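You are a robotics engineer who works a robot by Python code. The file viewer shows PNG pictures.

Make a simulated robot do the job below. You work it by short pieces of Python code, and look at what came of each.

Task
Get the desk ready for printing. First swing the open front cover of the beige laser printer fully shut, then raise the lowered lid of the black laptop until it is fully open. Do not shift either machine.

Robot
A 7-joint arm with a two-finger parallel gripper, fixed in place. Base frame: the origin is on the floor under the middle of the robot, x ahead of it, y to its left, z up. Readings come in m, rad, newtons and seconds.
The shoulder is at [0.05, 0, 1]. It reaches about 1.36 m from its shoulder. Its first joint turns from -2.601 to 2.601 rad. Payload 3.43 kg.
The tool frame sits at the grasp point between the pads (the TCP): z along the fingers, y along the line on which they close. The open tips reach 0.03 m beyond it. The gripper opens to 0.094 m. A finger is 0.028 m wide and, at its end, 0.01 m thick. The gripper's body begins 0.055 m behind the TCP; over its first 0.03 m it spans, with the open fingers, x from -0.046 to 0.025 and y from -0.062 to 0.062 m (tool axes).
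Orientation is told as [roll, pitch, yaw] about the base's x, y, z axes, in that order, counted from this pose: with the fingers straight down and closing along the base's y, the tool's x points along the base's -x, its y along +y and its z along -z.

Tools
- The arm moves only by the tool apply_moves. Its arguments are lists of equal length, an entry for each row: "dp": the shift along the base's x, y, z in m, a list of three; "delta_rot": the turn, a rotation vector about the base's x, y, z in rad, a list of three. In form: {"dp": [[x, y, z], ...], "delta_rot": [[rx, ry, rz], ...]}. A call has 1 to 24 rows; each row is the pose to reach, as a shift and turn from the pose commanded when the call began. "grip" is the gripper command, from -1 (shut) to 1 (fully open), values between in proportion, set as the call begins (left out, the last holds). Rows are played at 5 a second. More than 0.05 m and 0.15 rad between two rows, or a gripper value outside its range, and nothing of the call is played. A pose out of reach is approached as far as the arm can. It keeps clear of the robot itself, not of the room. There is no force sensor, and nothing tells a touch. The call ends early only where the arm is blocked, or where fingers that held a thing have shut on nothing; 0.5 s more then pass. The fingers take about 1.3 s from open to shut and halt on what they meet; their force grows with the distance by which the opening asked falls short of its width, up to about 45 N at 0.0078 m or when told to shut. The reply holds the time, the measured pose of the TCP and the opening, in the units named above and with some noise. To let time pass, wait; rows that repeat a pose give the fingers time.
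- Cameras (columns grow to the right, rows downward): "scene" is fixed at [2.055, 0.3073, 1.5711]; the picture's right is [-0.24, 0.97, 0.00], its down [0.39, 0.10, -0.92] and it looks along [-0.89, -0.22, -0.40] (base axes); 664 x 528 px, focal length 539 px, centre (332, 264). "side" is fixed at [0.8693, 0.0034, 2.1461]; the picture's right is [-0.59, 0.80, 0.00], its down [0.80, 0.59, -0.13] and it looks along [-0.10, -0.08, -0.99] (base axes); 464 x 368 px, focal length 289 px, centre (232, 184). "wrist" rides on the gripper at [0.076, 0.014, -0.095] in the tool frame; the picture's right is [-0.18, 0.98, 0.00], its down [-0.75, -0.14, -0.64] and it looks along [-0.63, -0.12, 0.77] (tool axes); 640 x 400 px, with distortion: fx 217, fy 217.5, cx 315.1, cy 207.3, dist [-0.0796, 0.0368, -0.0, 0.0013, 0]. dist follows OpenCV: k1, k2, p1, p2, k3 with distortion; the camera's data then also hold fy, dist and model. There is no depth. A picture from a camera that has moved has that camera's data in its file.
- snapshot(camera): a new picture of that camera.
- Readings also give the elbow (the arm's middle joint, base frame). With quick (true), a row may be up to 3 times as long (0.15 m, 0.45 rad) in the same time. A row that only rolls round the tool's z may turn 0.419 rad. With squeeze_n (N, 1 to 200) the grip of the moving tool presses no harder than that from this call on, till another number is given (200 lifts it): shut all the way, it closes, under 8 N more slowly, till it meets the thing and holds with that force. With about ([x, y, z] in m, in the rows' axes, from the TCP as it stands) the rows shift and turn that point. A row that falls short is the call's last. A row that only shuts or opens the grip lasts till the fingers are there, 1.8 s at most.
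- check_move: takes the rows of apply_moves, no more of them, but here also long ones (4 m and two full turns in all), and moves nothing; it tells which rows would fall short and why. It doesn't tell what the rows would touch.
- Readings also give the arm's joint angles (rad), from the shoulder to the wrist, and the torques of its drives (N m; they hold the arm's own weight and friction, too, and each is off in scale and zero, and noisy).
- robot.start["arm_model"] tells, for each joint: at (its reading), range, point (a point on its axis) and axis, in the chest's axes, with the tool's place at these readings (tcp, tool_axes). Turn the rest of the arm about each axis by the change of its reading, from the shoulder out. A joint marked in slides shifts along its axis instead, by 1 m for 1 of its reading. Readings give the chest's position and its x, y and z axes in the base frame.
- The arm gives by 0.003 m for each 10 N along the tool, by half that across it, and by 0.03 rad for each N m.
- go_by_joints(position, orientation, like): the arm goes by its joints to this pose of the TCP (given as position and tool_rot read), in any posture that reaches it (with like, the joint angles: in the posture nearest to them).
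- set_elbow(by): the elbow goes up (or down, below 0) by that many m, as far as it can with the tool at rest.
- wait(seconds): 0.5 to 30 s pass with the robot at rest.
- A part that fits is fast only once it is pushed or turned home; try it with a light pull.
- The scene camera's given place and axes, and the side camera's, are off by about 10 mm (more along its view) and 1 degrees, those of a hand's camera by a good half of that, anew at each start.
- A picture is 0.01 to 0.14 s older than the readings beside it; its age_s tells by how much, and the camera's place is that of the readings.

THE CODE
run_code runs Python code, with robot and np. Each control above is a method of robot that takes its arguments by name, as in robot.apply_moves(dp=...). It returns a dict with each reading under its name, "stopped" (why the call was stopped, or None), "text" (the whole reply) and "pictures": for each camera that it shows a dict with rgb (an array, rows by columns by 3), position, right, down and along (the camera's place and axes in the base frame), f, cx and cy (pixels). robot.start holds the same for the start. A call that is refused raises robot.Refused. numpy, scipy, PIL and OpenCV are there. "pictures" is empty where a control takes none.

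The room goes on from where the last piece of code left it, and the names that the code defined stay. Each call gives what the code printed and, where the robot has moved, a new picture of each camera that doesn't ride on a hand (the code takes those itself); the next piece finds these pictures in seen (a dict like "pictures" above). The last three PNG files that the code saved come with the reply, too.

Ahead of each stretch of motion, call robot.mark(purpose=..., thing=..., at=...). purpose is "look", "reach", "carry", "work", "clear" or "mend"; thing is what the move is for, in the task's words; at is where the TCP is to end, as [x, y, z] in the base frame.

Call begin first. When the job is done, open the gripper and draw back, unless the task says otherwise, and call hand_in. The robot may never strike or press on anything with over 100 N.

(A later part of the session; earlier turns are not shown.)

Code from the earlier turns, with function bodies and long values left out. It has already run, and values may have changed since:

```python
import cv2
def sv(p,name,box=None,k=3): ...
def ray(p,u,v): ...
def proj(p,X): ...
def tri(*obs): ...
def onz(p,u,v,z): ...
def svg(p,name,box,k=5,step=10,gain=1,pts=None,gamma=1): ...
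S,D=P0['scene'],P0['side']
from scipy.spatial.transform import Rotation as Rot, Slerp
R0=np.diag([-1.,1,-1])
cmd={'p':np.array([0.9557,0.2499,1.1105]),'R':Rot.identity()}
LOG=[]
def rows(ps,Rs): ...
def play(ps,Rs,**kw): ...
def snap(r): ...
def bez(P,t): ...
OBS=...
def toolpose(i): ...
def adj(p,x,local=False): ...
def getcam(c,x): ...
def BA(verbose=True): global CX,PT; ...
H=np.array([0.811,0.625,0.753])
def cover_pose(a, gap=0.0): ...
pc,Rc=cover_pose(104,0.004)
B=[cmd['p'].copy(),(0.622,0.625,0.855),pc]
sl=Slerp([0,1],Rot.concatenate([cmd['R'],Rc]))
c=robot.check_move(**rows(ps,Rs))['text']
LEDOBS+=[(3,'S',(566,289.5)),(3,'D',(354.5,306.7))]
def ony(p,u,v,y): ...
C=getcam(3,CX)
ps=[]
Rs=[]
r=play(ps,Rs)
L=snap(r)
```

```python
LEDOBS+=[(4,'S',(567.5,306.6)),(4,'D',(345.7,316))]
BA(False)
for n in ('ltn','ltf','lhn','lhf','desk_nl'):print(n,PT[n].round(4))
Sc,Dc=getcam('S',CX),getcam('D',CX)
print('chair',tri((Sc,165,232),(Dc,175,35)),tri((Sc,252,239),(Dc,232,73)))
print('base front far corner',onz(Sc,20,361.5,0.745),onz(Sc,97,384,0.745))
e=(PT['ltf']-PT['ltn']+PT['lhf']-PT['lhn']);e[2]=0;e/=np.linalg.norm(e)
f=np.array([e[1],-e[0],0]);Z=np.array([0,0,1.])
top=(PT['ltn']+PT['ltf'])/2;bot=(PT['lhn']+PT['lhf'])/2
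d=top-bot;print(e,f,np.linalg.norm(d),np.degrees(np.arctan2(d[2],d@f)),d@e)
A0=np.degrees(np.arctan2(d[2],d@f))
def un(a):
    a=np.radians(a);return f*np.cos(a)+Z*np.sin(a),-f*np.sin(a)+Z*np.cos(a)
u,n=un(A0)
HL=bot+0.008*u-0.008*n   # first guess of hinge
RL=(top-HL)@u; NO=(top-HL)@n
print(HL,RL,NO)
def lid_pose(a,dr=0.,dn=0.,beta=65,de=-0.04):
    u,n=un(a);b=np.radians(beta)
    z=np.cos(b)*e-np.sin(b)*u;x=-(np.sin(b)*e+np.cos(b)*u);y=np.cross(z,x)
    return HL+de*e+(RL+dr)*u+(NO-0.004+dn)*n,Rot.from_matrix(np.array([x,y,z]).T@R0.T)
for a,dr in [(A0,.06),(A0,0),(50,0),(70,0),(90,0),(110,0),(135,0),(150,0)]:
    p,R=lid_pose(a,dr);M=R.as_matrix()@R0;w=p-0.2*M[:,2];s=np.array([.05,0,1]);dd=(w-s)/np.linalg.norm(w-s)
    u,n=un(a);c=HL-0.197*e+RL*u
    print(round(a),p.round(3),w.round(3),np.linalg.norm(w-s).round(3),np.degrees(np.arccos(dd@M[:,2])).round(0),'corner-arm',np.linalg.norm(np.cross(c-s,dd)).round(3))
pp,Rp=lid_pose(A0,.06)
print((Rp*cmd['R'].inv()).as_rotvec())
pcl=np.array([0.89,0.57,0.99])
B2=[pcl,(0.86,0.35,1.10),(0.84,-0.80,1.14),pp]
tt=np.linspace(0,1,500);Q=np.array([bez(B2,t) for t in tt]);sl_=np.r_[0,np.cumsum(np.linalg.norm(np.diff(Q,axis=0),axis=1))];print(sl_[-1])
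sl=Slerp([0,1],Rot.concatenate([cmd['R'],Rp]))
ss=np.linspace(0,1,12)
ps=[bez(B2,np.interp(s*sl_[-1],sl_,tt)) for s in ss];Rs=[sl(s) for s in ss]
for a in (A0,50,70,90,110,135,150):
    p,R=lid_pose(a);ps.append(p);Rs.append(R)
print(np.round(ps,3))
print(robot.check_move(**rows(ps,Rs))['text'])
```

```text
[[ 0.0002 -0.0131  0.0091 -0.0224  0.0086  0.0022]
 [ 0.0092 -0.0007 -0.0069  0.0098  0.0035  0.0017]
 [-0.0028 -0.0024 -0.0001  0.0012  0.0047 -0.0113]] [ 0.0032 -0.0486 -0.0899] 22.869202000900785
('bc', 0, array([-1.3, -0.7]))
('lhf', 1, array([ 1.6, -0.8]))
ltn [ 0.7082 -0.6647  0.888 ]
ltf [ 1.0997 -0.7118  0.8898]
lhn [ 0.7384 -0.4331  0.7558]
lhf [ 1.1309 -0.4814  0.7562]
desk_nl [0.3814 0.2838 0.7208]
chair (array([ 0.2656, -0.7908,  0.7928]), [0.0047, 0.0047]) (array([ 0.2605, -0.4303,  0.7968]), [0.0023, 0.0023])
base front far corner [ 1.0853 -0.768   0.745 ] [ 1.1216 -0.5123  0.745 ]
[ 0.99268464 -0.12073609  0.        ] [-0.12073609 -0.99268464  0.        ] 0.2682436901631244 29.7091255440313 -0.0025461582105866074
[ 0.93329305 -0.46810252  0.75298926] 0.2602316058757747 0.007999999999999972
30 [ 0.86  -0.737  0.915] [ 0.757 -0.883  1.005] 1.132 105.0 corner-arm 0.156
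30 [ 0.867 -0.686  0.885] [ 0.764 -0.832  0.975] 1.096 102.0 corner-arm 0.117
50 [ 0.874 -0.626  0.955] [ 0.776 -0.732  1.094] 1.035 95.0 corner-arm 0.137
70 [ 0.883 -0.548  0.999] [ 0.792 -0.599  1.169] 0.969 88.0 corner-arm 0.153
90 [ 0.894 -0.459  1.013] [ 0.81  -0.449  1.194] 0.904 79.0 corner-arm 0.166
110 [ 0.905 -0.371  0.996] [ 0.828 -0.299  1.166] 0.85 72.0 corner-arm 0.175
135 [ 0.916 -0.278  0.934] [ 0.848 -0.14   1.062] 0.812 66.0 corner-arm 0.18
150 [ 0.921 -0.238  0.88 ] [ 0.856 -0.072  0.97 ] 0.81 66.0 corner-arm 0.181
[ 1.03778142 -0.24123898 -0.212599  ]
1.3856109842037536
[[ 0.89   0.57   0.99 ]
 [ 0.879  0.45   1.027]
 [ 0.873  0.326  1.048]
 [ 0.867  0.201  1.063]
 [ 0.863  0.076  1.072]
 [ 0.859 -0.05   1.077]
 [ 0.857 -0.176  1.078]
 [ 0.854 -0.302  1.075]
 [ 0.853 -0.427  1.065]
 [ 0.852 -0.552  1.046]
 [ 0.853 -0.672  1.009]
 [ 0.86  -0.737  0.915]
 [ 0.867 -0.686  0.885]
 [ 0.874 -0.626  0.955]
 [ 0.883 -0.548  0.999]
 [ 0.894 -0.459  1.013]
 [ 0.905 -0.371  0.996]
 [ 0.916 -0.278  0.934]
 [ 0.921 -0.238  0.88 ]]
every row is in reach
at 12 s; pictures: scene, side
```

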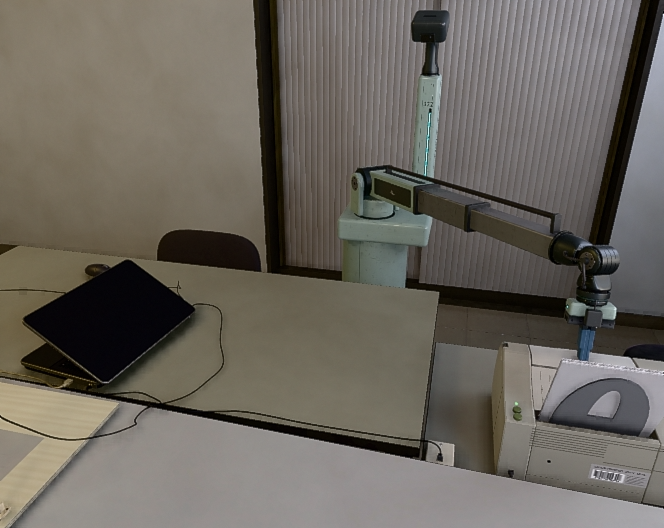

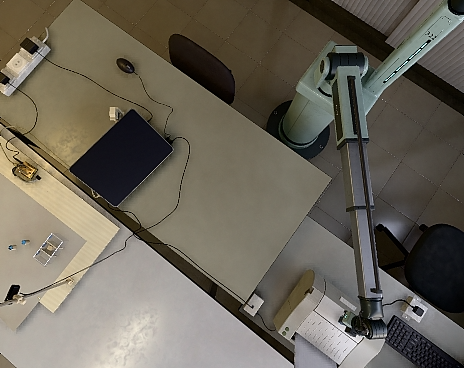

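```python
p0=cmd['p'].copy();Rstart=cmd['R']
pcl=np.array([0.885,0.57,0.985])
Bc=[p0,(0.89,0.625,0.955),pcl]
robot.mark(purpose='clear',thing='front cover of the beige laser printer',at=pcl.tolist())
r=play([bez(Bc,t) for t in (.15,.42,.72,1)],[Rstart]*4)
L=snap(r)
g=L['scene']['rgb'][402:405,515:518].reshape(-1,3).mean(0);print('lamp',g)
svg(L['scene'],'b.png',(480,280,664,430),5)
svg(L['wrist'],'c.png',(0,0,640,400),2,step=50)
B2=[pcl,(0.86,0.35,1.10),(0.84,-0.84,1.12),pp]
Q=np.array([bez(B2,t) for t in tt]);sl_=np.r_[0,np.cumsum(np.linalg.norm(np.diff(Q,axis=0),axis=1))]
w_=np.ones(32);w_[0]=.7;w_[-3:]=[.85,.65,.4]
ss=np.cumsum(w_)/w_.sum();ss[-1]=1
sl=Slerp([0,1],Rot.concatenate([Rstart,Rp]))
ps2=[bez(B2,np.interp(s*sl_[-1],sl_,tt)) for s in ss];Rs2=[sl(s**1.5) for s in ss]
if g[1]>g[0]+15:
    robot.mark(purpose='reach',thing='lid of the black laptop',at=lid_pose(A0)[0].tolist())
    r=play(ps2[:22],Rs2[:22],grip=0.0,squeeze_n=200)
    L=snap(r);svg(L['wrist'],'a.png',(0,0,640,400),2,step=20,gamma=.7)
```

```text
time_s: 13.7
position: [0.884, 0.5691, 0.984]
tool_rot: [0.001, -0.239, 0.001]
opening: 0.0
joint angles: [-0.627, 1.752, 0.22, 0.267, -0.14, -1.557, 0.613]
joint torques: [-1.2, 31.46, 5.91, 5.31, -0.42, 0.32, 0.14]
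elbow: [0.7581, 0.5121, 1.1616]
joints allow a turn about the tool's z of: [2.269, -3.491]
chest position: [-0.0002, 0.0004, 0.9985]
chest axes: [[1.0, 0.0, 0.0], [0.0, 1.0, 0.0], [0.0, 0.0, 1.0]]
cmd [0.885 0.57  0.985] [ 0.   -0.24  0.  ]
lamp [168.77777778 205.55555556 164.33333333]
time_s: 18.6
position: [0.8539, -0.4039, 1.0589]
tool_rot: [0.656, -0.288, -0.311]
opening: 0.0472
joint angles: [0.613, 1.805, 0.187, 0.222, 0.716, -1.717, -0.258]
joint torques: [-1.03, 28.66, 7.39, 6.24, 0.59, 0.28, 0.14]
elbow: [0.6956, -0.452, 1.1887]
joints allow a turn about the tool's z of: [3.142, -2.618]
chest position: [-0.0002, 0.0003, 0.9985]
chest axes: [[1.0, -0.0001, 0.0], [0.0001, 1.0, 0.0001], [0.0, -0.0001, 1.0]]
cmd [ 0.8528 -0.4046  1.0597] [ 0.658 -0.289 -0.309]
at 19 s; pictures: scene, side, b.png, c.png, a.png
```

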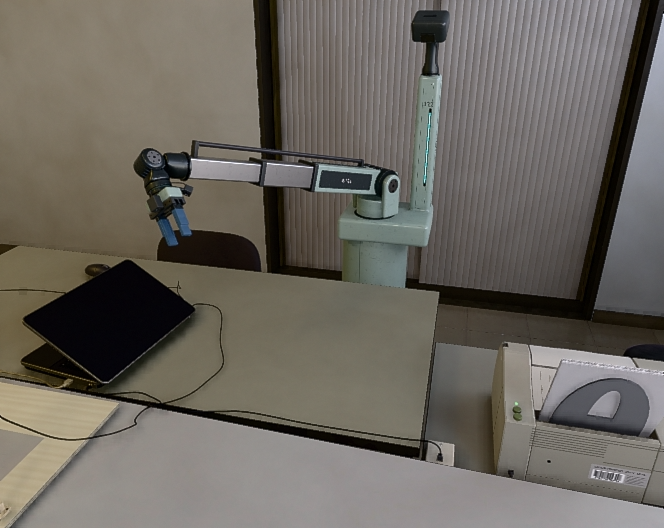

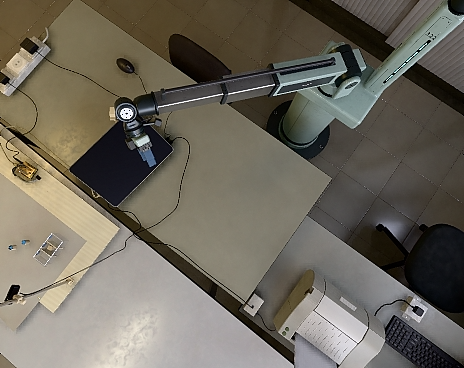

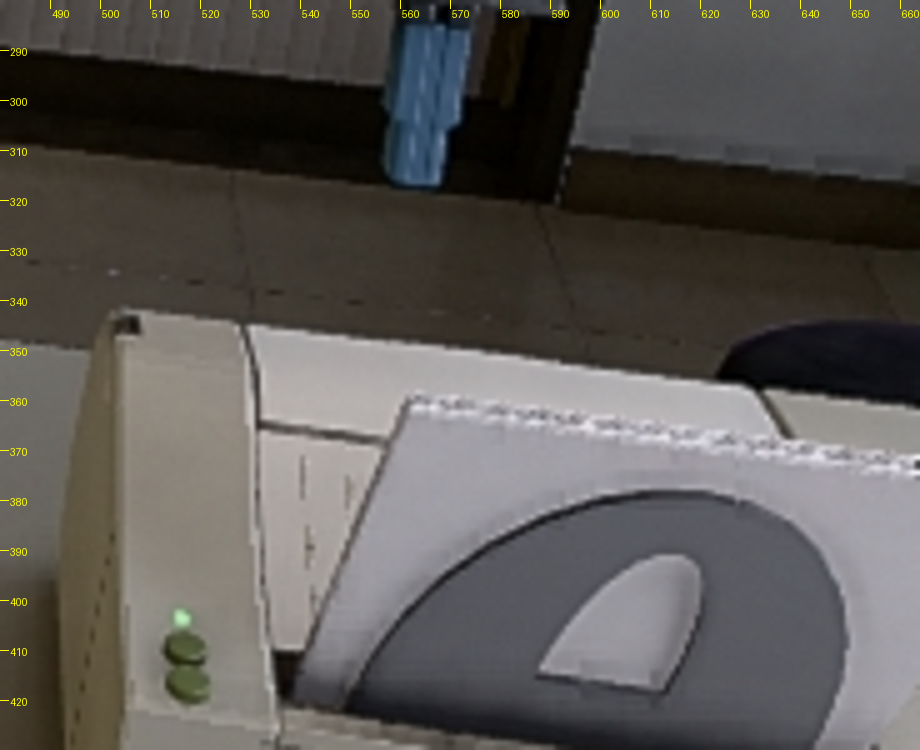

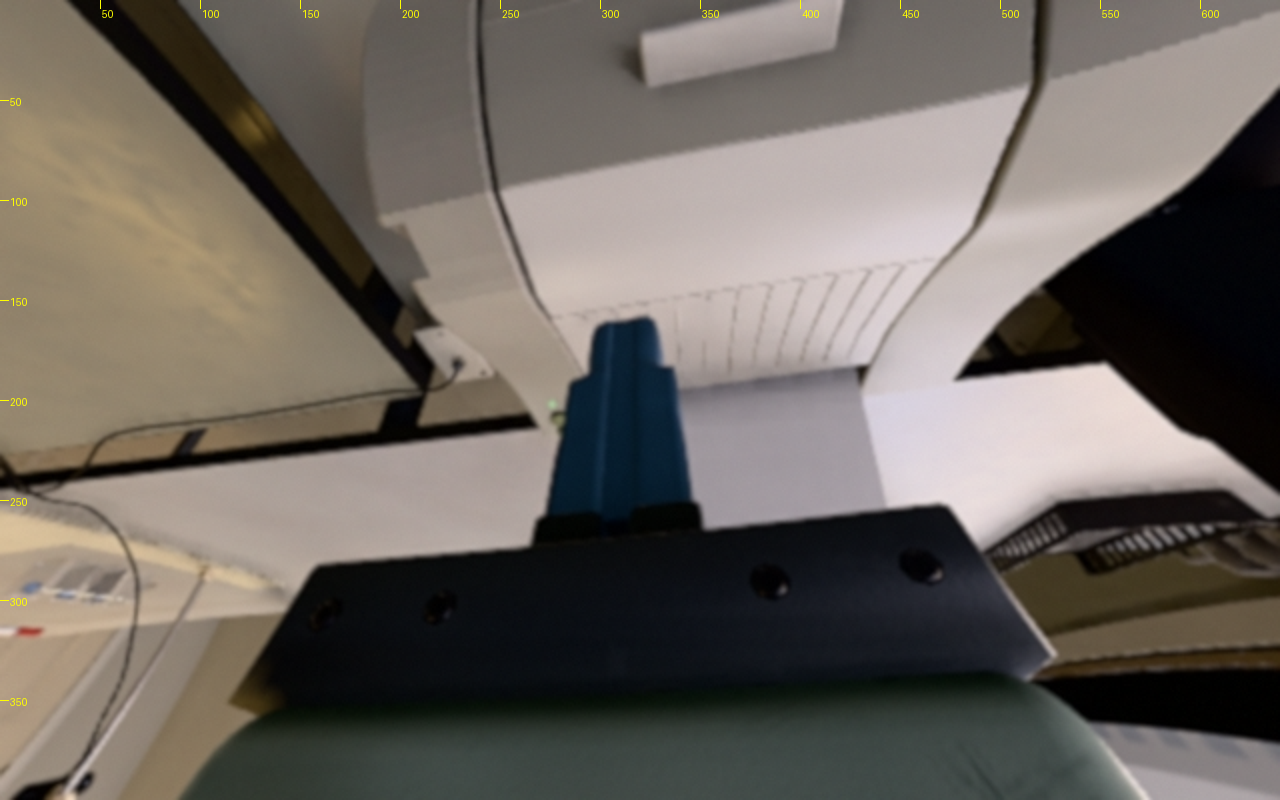

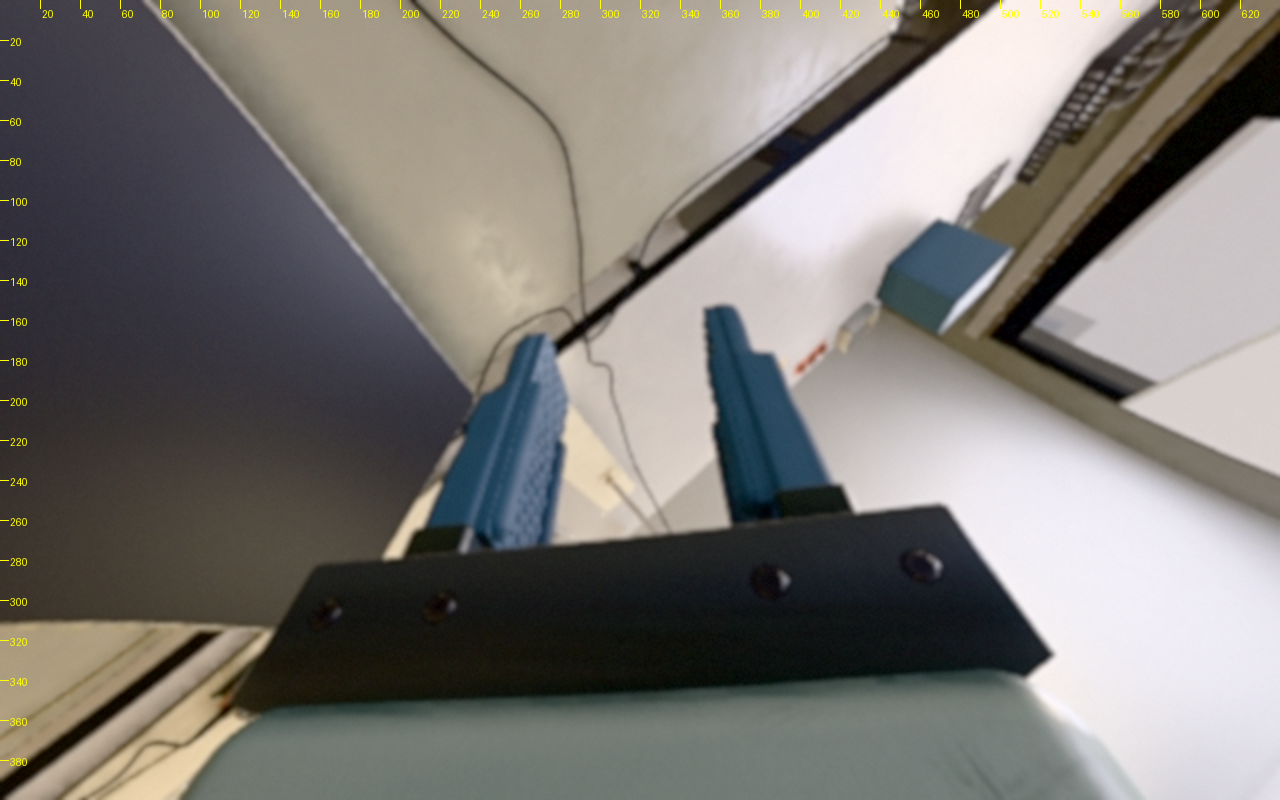

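```python
def outline(c,N=25):
    return [a+(b-a)*t for a,b in zip(c,c[1:]+c[:1]) for t in np.linspace(0,1,N)]
O=outline([PT[k] for k in('ltn','ltf','lhf','lhn')])
def cams(i):
    return adj(LOG[i]['wrist'],CX[12:18]),adj(LOG[i]['scene'],CX[:6]),adj(LOG[i]['side'],CX[6:12])
i=len(LOG)-1;print(i)
Wc,Sc,Dc=cams(i)
p,M=toolpose(i);T=[p+M@np.array(t) for t in [(0,-.0286,.03),(0,.0286,.03),(.003,-.0486,-.09),(0.076,.014,-.095),(0,0,-.2)]]
svg(Wc,'a.png',(0,0,640,400),2,step=20,gamma=.7,pts=[X for X in O if (X-Wc['position'])@Wc['along']>.08])
svg(Sc,'b.png',(100,130,230,290),7,gamma=.7,pts=O+T)
svg(Dc,'c.png',(60,85,190,215),8,gamma=.7,pts=O+T)
```

```text
6
at 19 s; pictures: a.png, b.png, c.png
```

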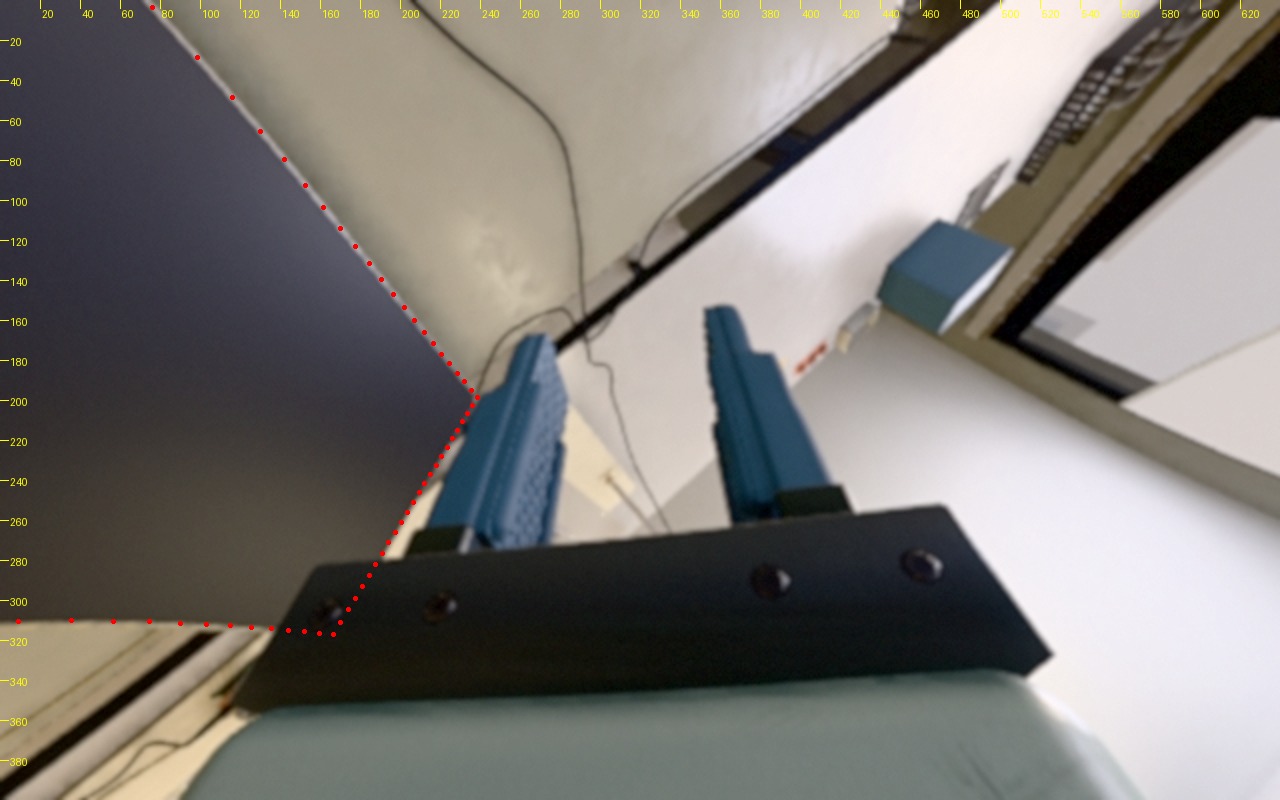

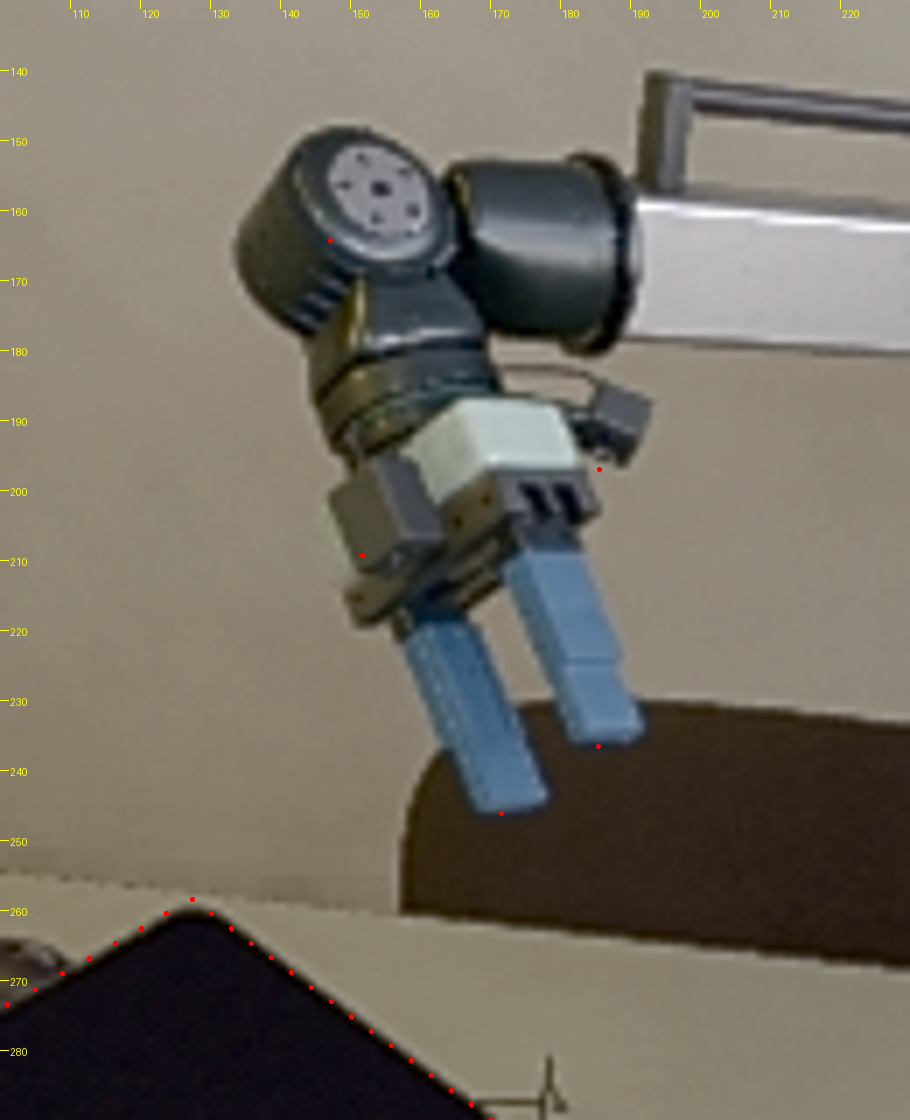

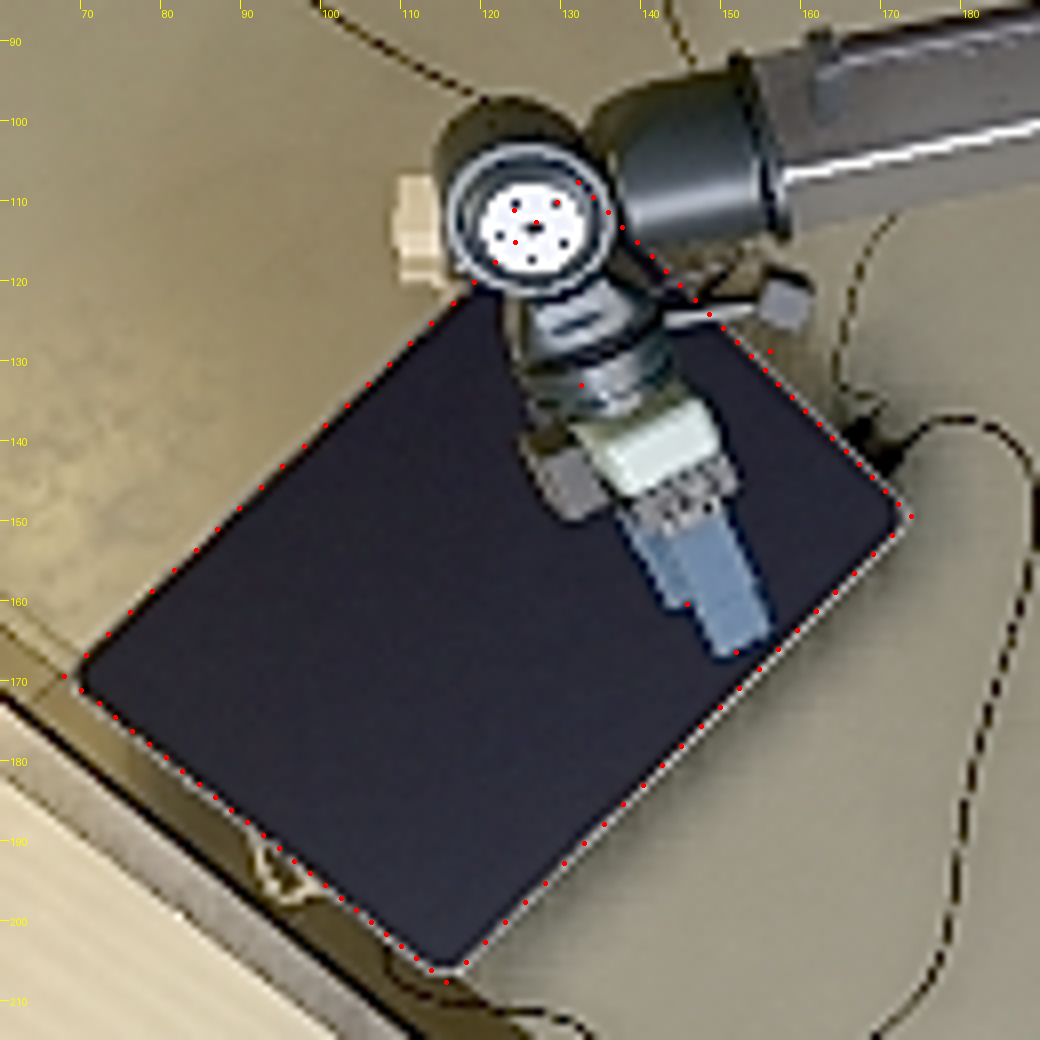

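```python
HP=[(sx*.014,sy*.035,.03) for sx in(-1,1) for sy in(-1,1)]+[(x,y,-.055) for x in(-.046,.025) for y in(-.062,.062)]+[(.09,.014,-.095)]
def clear_lid(p,R,a):
    u,n=un(a);M=R.as_matrix()@R0;w=p-.2*M[:,2];s=np.array([.05,0,1])
    def dist(X):
        d=X-HL;return np.linalg.norm([max(abs(d@e)-.198,0),max(d@u-RL,-.008-d@u,0),max(abs(d@n-NO+.004)-.005,0)])
    return round(min(dist(p+M@np.array(t)) for t in HP),3),round(min(dist(s+(w-s)*t) for t in np.linspace(.5,1,30))-.05,3)
cl=[clear_lid(p,R,A0) for p,R in zip(ps2[22:],Rs2[22:])];print(cl)
if np.min(cl)>0.015:
    r=play(ps2[22:],Rs2[22:])
    L=snap(r);i=len(LOG)-1;Wc,Sc,Dc=cams(i)
    svg(Wc,'a.png',(0,0,640,400),2,step=20,gamma=.7,pts=[X for X in O if (X-Wc['position'])@Wc['along']>.05])
    svg(Sc,'b.png',(0,170,220,400),5,gamma=.7)
```

```text
[(np.float64(0.213), np.float64(0.281)), (np.float64(0.186), np.float64(0.253)), (np.float64(0.155), np.float64(0.229)), (np.float64(0.13), np.float64(0.208)), (np.float64(0.101), np.float64(0.189)), (np.float64(0.072), np.float64(0.173)), (np.float64(0.055), np.float64(0.156)), (np.float64(0.052), np.float64(0.138)), (np.float64(0.045), np.float64(0.117)), (np.float64(0.04), np.float64(0.102))]
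time_s: 21.0
position: [0.8601, -0.7378, 0.916]
tool_rot: [1.092, -0.209, -0.505]
opening: 0.0472
joint angles: [0.895, 1.576, 0.3, 0.332, 1.087, -1.826, -0.363]
joint torques: [-0.84, 37.34, 0.41, 0.7, 0.84, 0.09, 0.07]
elbow: [0.6974, -0.8055, 1.0066]
joints allow a turn about the tool's z of: [3.316, -2.618]
chest position: [-0.0002, 0.0004, 0.9985]
chest axes: [[1.0, -0.0001, 0.0], [0.0001, 1.0, 0.0], [0.0, 0.0, 1.0]]
cmd [ 0.8602 -0.7374  0.9152] [ 1.094 -0.211 -0.506]
at 21 s; pictures: scene, side, a.png, b.png
```

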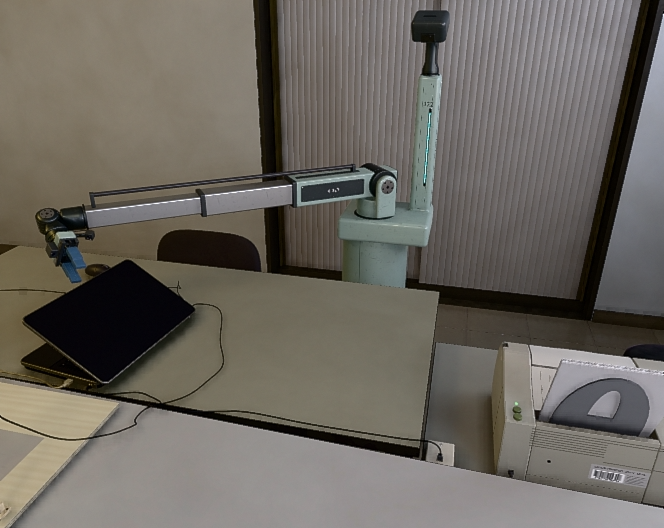

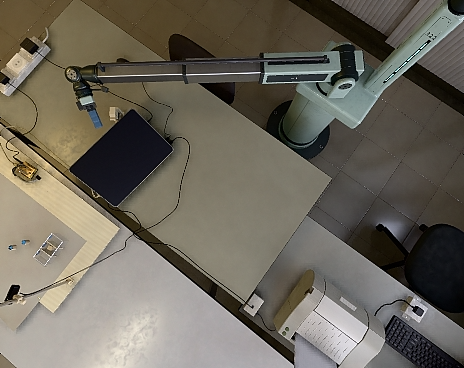

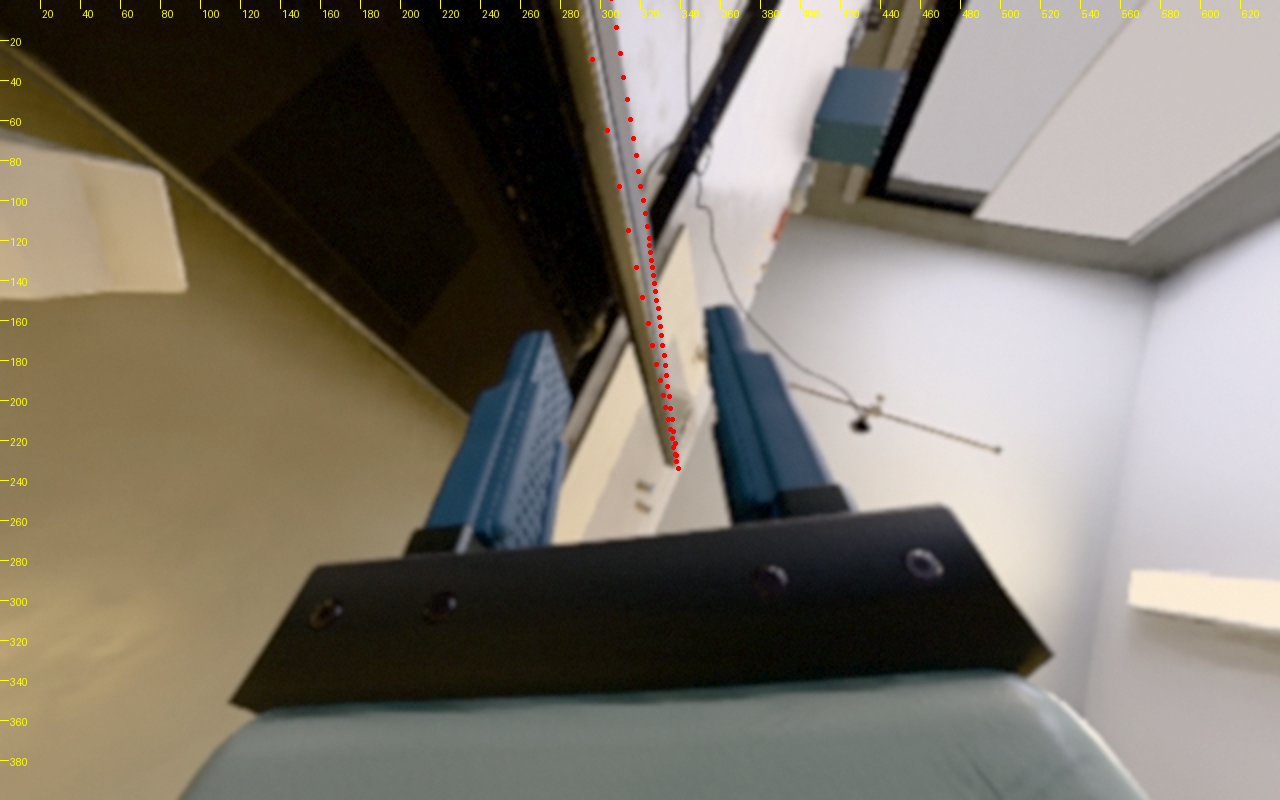

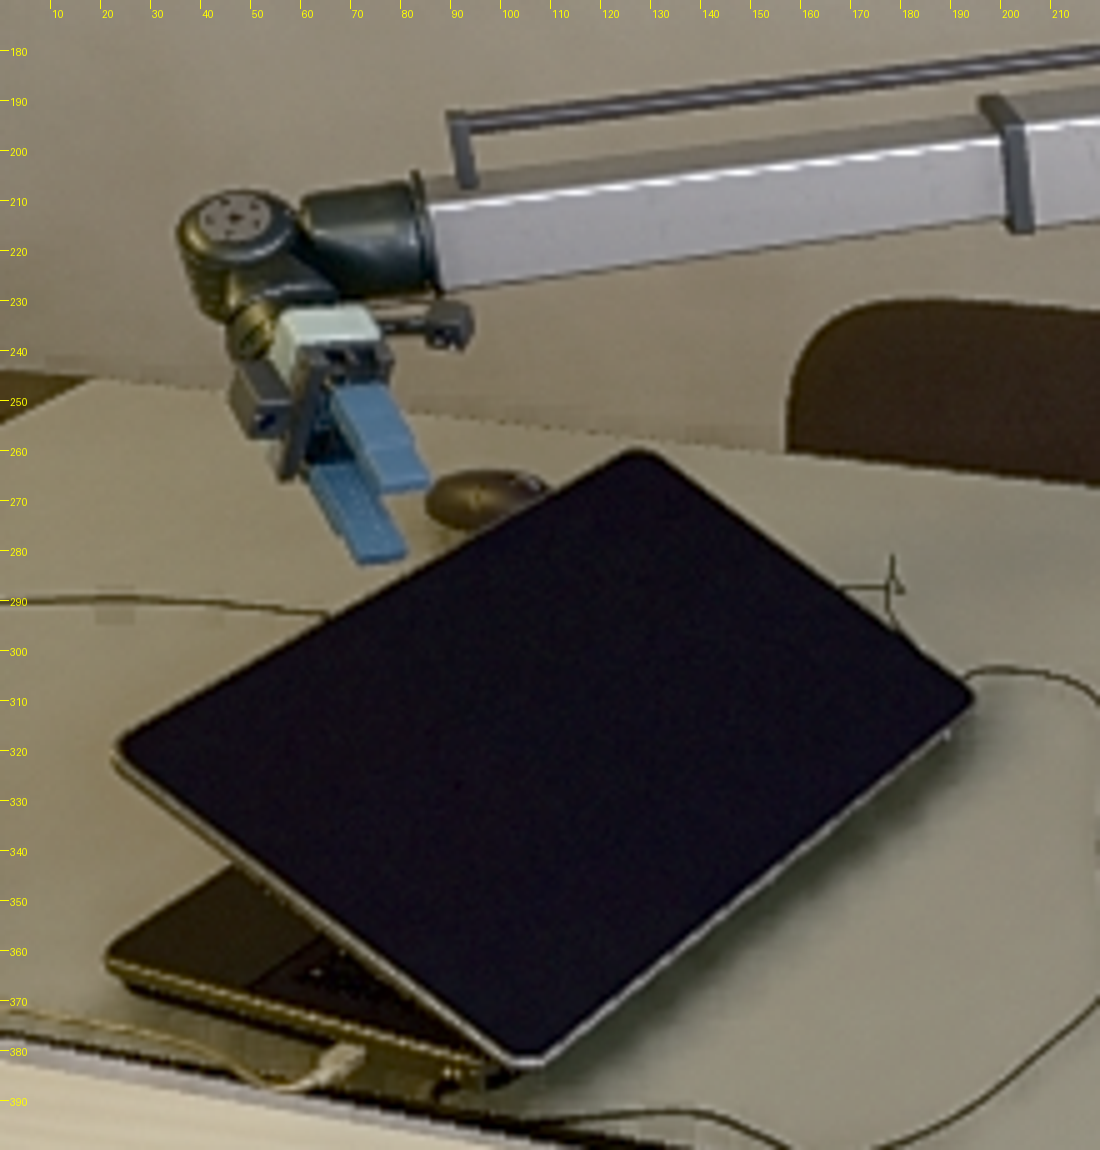

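```python
DN=0.0196
seq=[(A0,.042,.002),(A0,.02,.005),(A0,.006,.010),(A0,.002,DN)]
pr=[lid_pose(*s) for s in seq]
seq2=[(a,.002,DN) for a in (31.5,34.5,38,42,46,50,54,58,62,66,70,74,78)]
pr+=[lid_pose(*s) for s in seq2]
robot.mark(purpose='work',thing='lid of the black laptop',at=lid_pose(130,.002,DN)[0].tolist())
r=play([p for p,R in pr],[R for p,R in pr])
def lid_corners(a):
    u,n=un(a);return [HL+s*.1975*e+rr*u+NO*n for s,rr in((-1,RL),(1,RL),(1,RL-.268),(-1,RL-.268))]
def show(a):
    i=len(LOG)-1;Wc,Sc,Dc=cams(i);O=outline(lid_corners(a),12)
    svg(Wc,'a.png',(0,0,640,400),2,step=20,gamma=.7,pts=[X for X in O if (X-Wc['position'])@Wc['along']>.03])
    svg(Sc,'b.png',(0,170,290,410),4,gamma=.7,pts=O)
    svg(Dc,'c.png',(60,90,220,250),6,gamma=.7,pts=O)
L=snap(r);show(78)
```

```text
time_s: 24.9
position: [0.8897, -0.4959, 1.0138]
tool_rot: [0.228, -0.428, -0.219]
opening: 0.0476
joint angles: [0.609, 1.777, 0.202, 0.232, 0.372, -1.47, -0.421]
joint torques: [-4.06, 31.36, 4.46, 3.7, 1.05, -0.11, 0.12]
elbow: [0.722, -0.4678, 1.168]
joints allow a turn about the tool's z of: [3.316, -2.443]
chest position: [-0.0002, 0.0003, 0.9985]
chest axes: [[1.0, 0.0, 0.0], [0.0, 1.0, 0.0001], [0.0, -0.0001, 1.0]]
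cmd [ 0.8898 -0.4945  1.0144] [ 0.23  -0.426 -0.218]
at 25 s; pictures: scene, side, a.png, b.png, c.png
```

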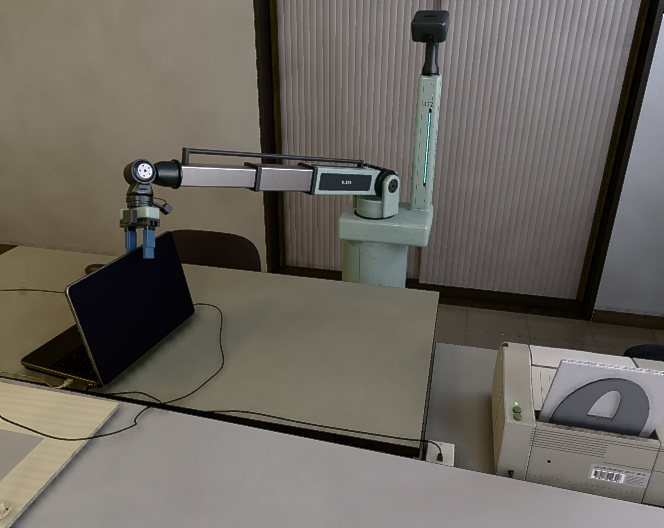

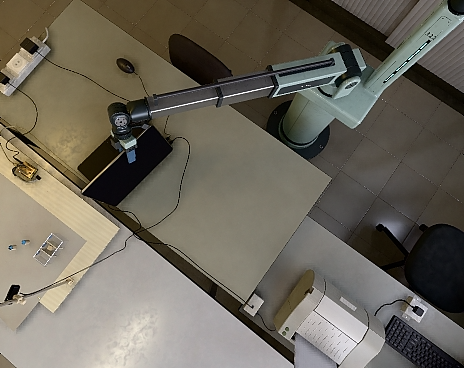

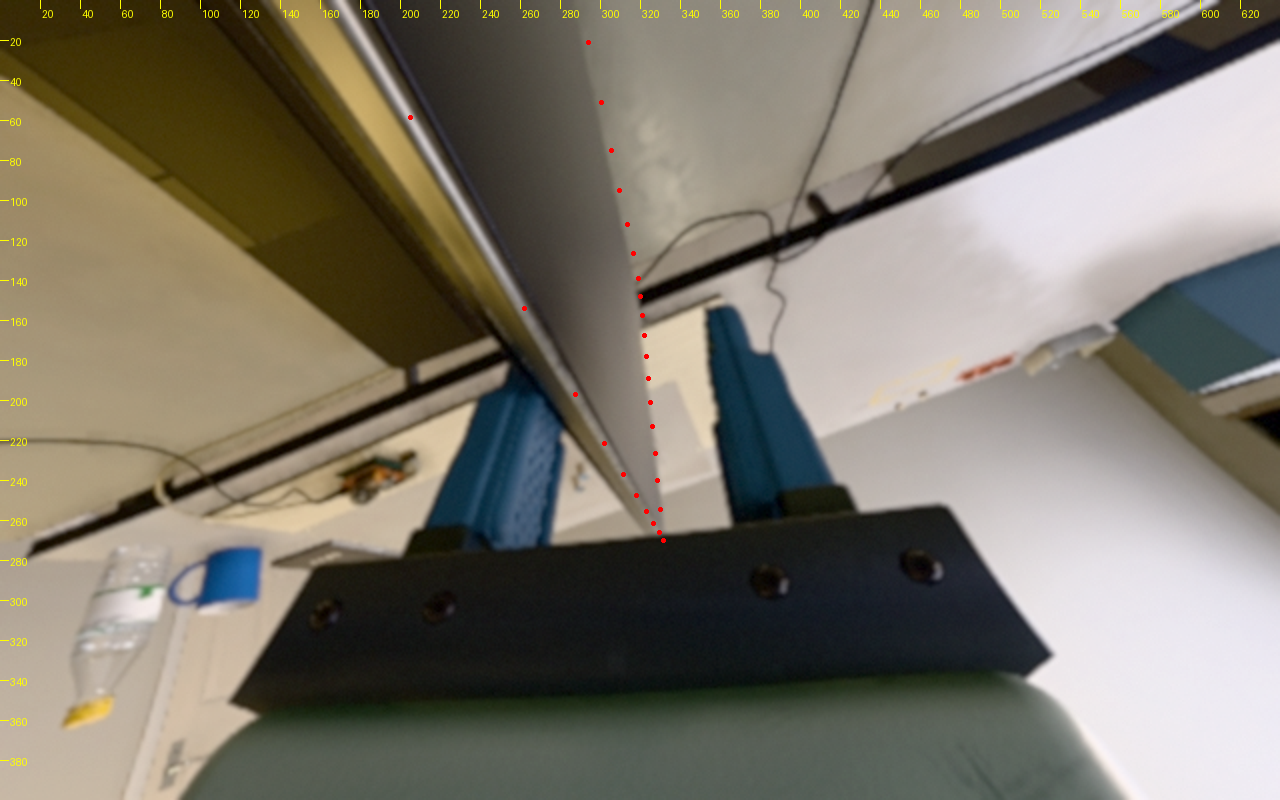

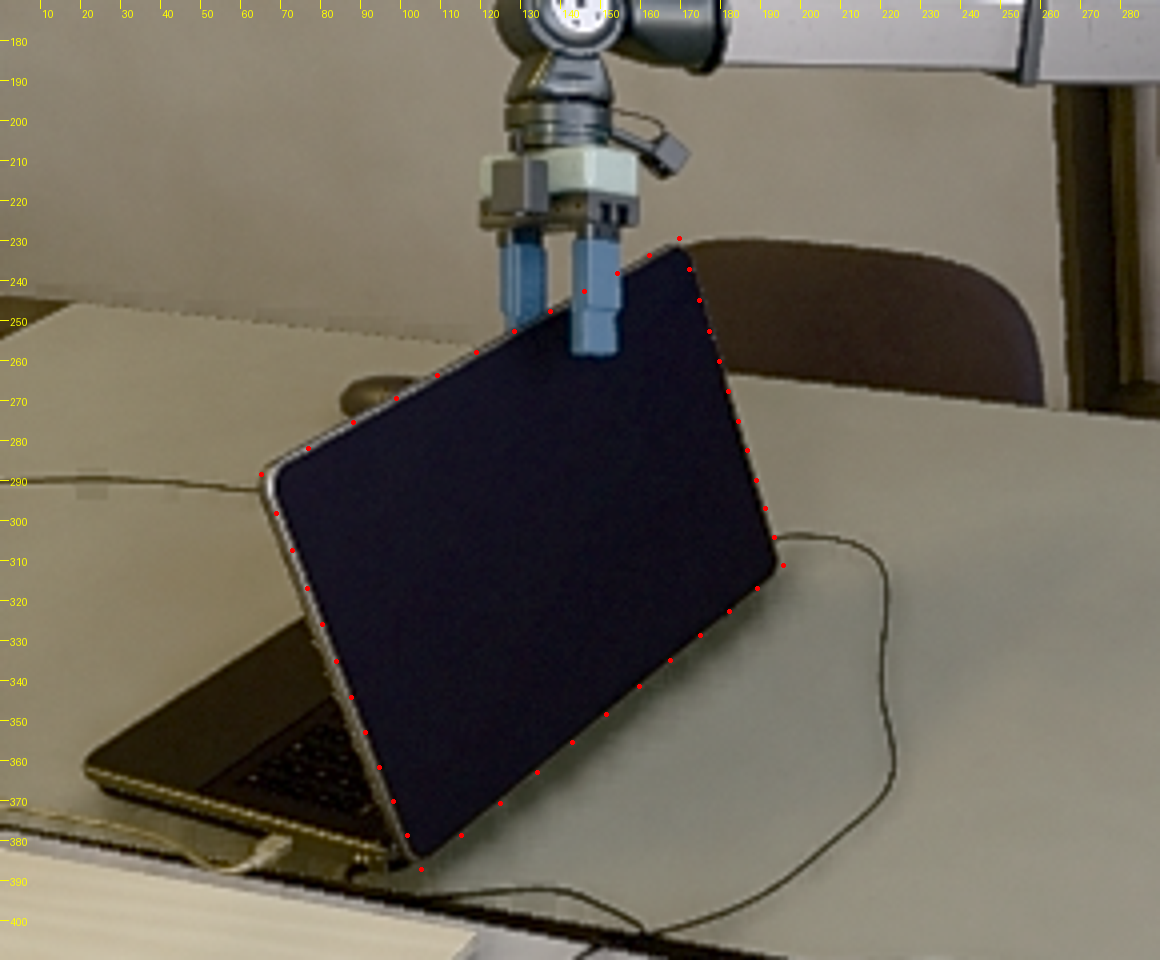

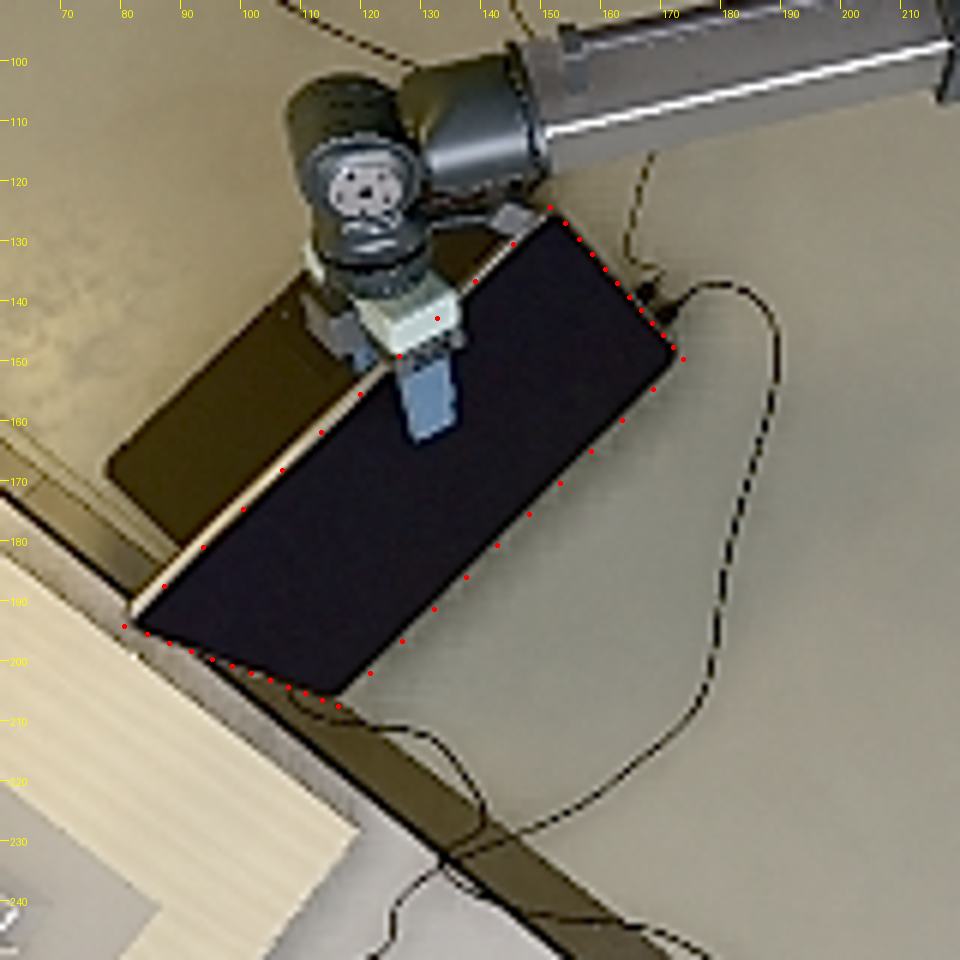

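```python
def shift(a,b,box):
    g=lambda p:cv2.cvtColor(p['rgb'],cv2.COLOR_RGB2GRAY).astype(np.float32)
    x0,y0,x1,y1=box
    T=g(a)[y0:y1,x0:x1];I=g(b)
    Wm=np.array([[1,0,x0],[0,1,y0]],np.float32)
    try:
        cc,Wm=cv2.findTransformECC(T,I,Wm,cv2.MOTION_TRANSLATION,(3,60,1e-5),None,3)
    except Exception as ex: return np.array([99,99,0])
    return np.array([Wm[0,2]-x0,Wm[1,2]-y0,cc]).round(2)
REF=LOG[-1]
def base(L):
    return shift(S,L['scene'],(14,350,44,372)),shift(REF['side'],L['side'],(73,158,88,175))
print(base(LOG[-1]),base(LOG[-2])[0])
pr=[lid_pose(a,.002,DN) for a in (81,85,89,93,97,101,105,108)]
r=play([p for p,R in pr],[R for p,R in pr])
L=snap(r);show(108);print(base(L))
```

```text
(array([ 0.07, -0.01,  1.  ]), array([ 0.06, -0.03,  1.  ])) [ 0.04 -0.02  1.  ]
time_s: 26.8
position: [0.9057, -0.3616, 0.9951]
tool_rot: [-0.351, -0.411, 0.023]
opening: 0.0474
joint angles: [0.361, 1.768, 0.161, 0.188, -0.187, -1.267, -0.302]
joint torques: [-2.55, 26.65, 4.91, 3.9, 0.11, 0.33, 0.15]
elbow: [0.7359, -0.2622, 1.1472]
joints allow a turn about the tool's z of: [3.316, -2.618]
chest position: [-0.0002, 0.0003, 0.9985]
chest axes: [[1.0, 0.0, 0.0], [0.0, 1.0, 0.0001], [0.0, -0.0001, 1.0]]
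cmd [ 0.9061 -0.3606  0.9951] [-0.344 -0.414  0.022]
(array([0.05, 0.01, 1.  ]), array([ 0.06, -0.  ,  1.  ]))
at 27 s; pictures: scene, side, a.png, b.png, c.png
```

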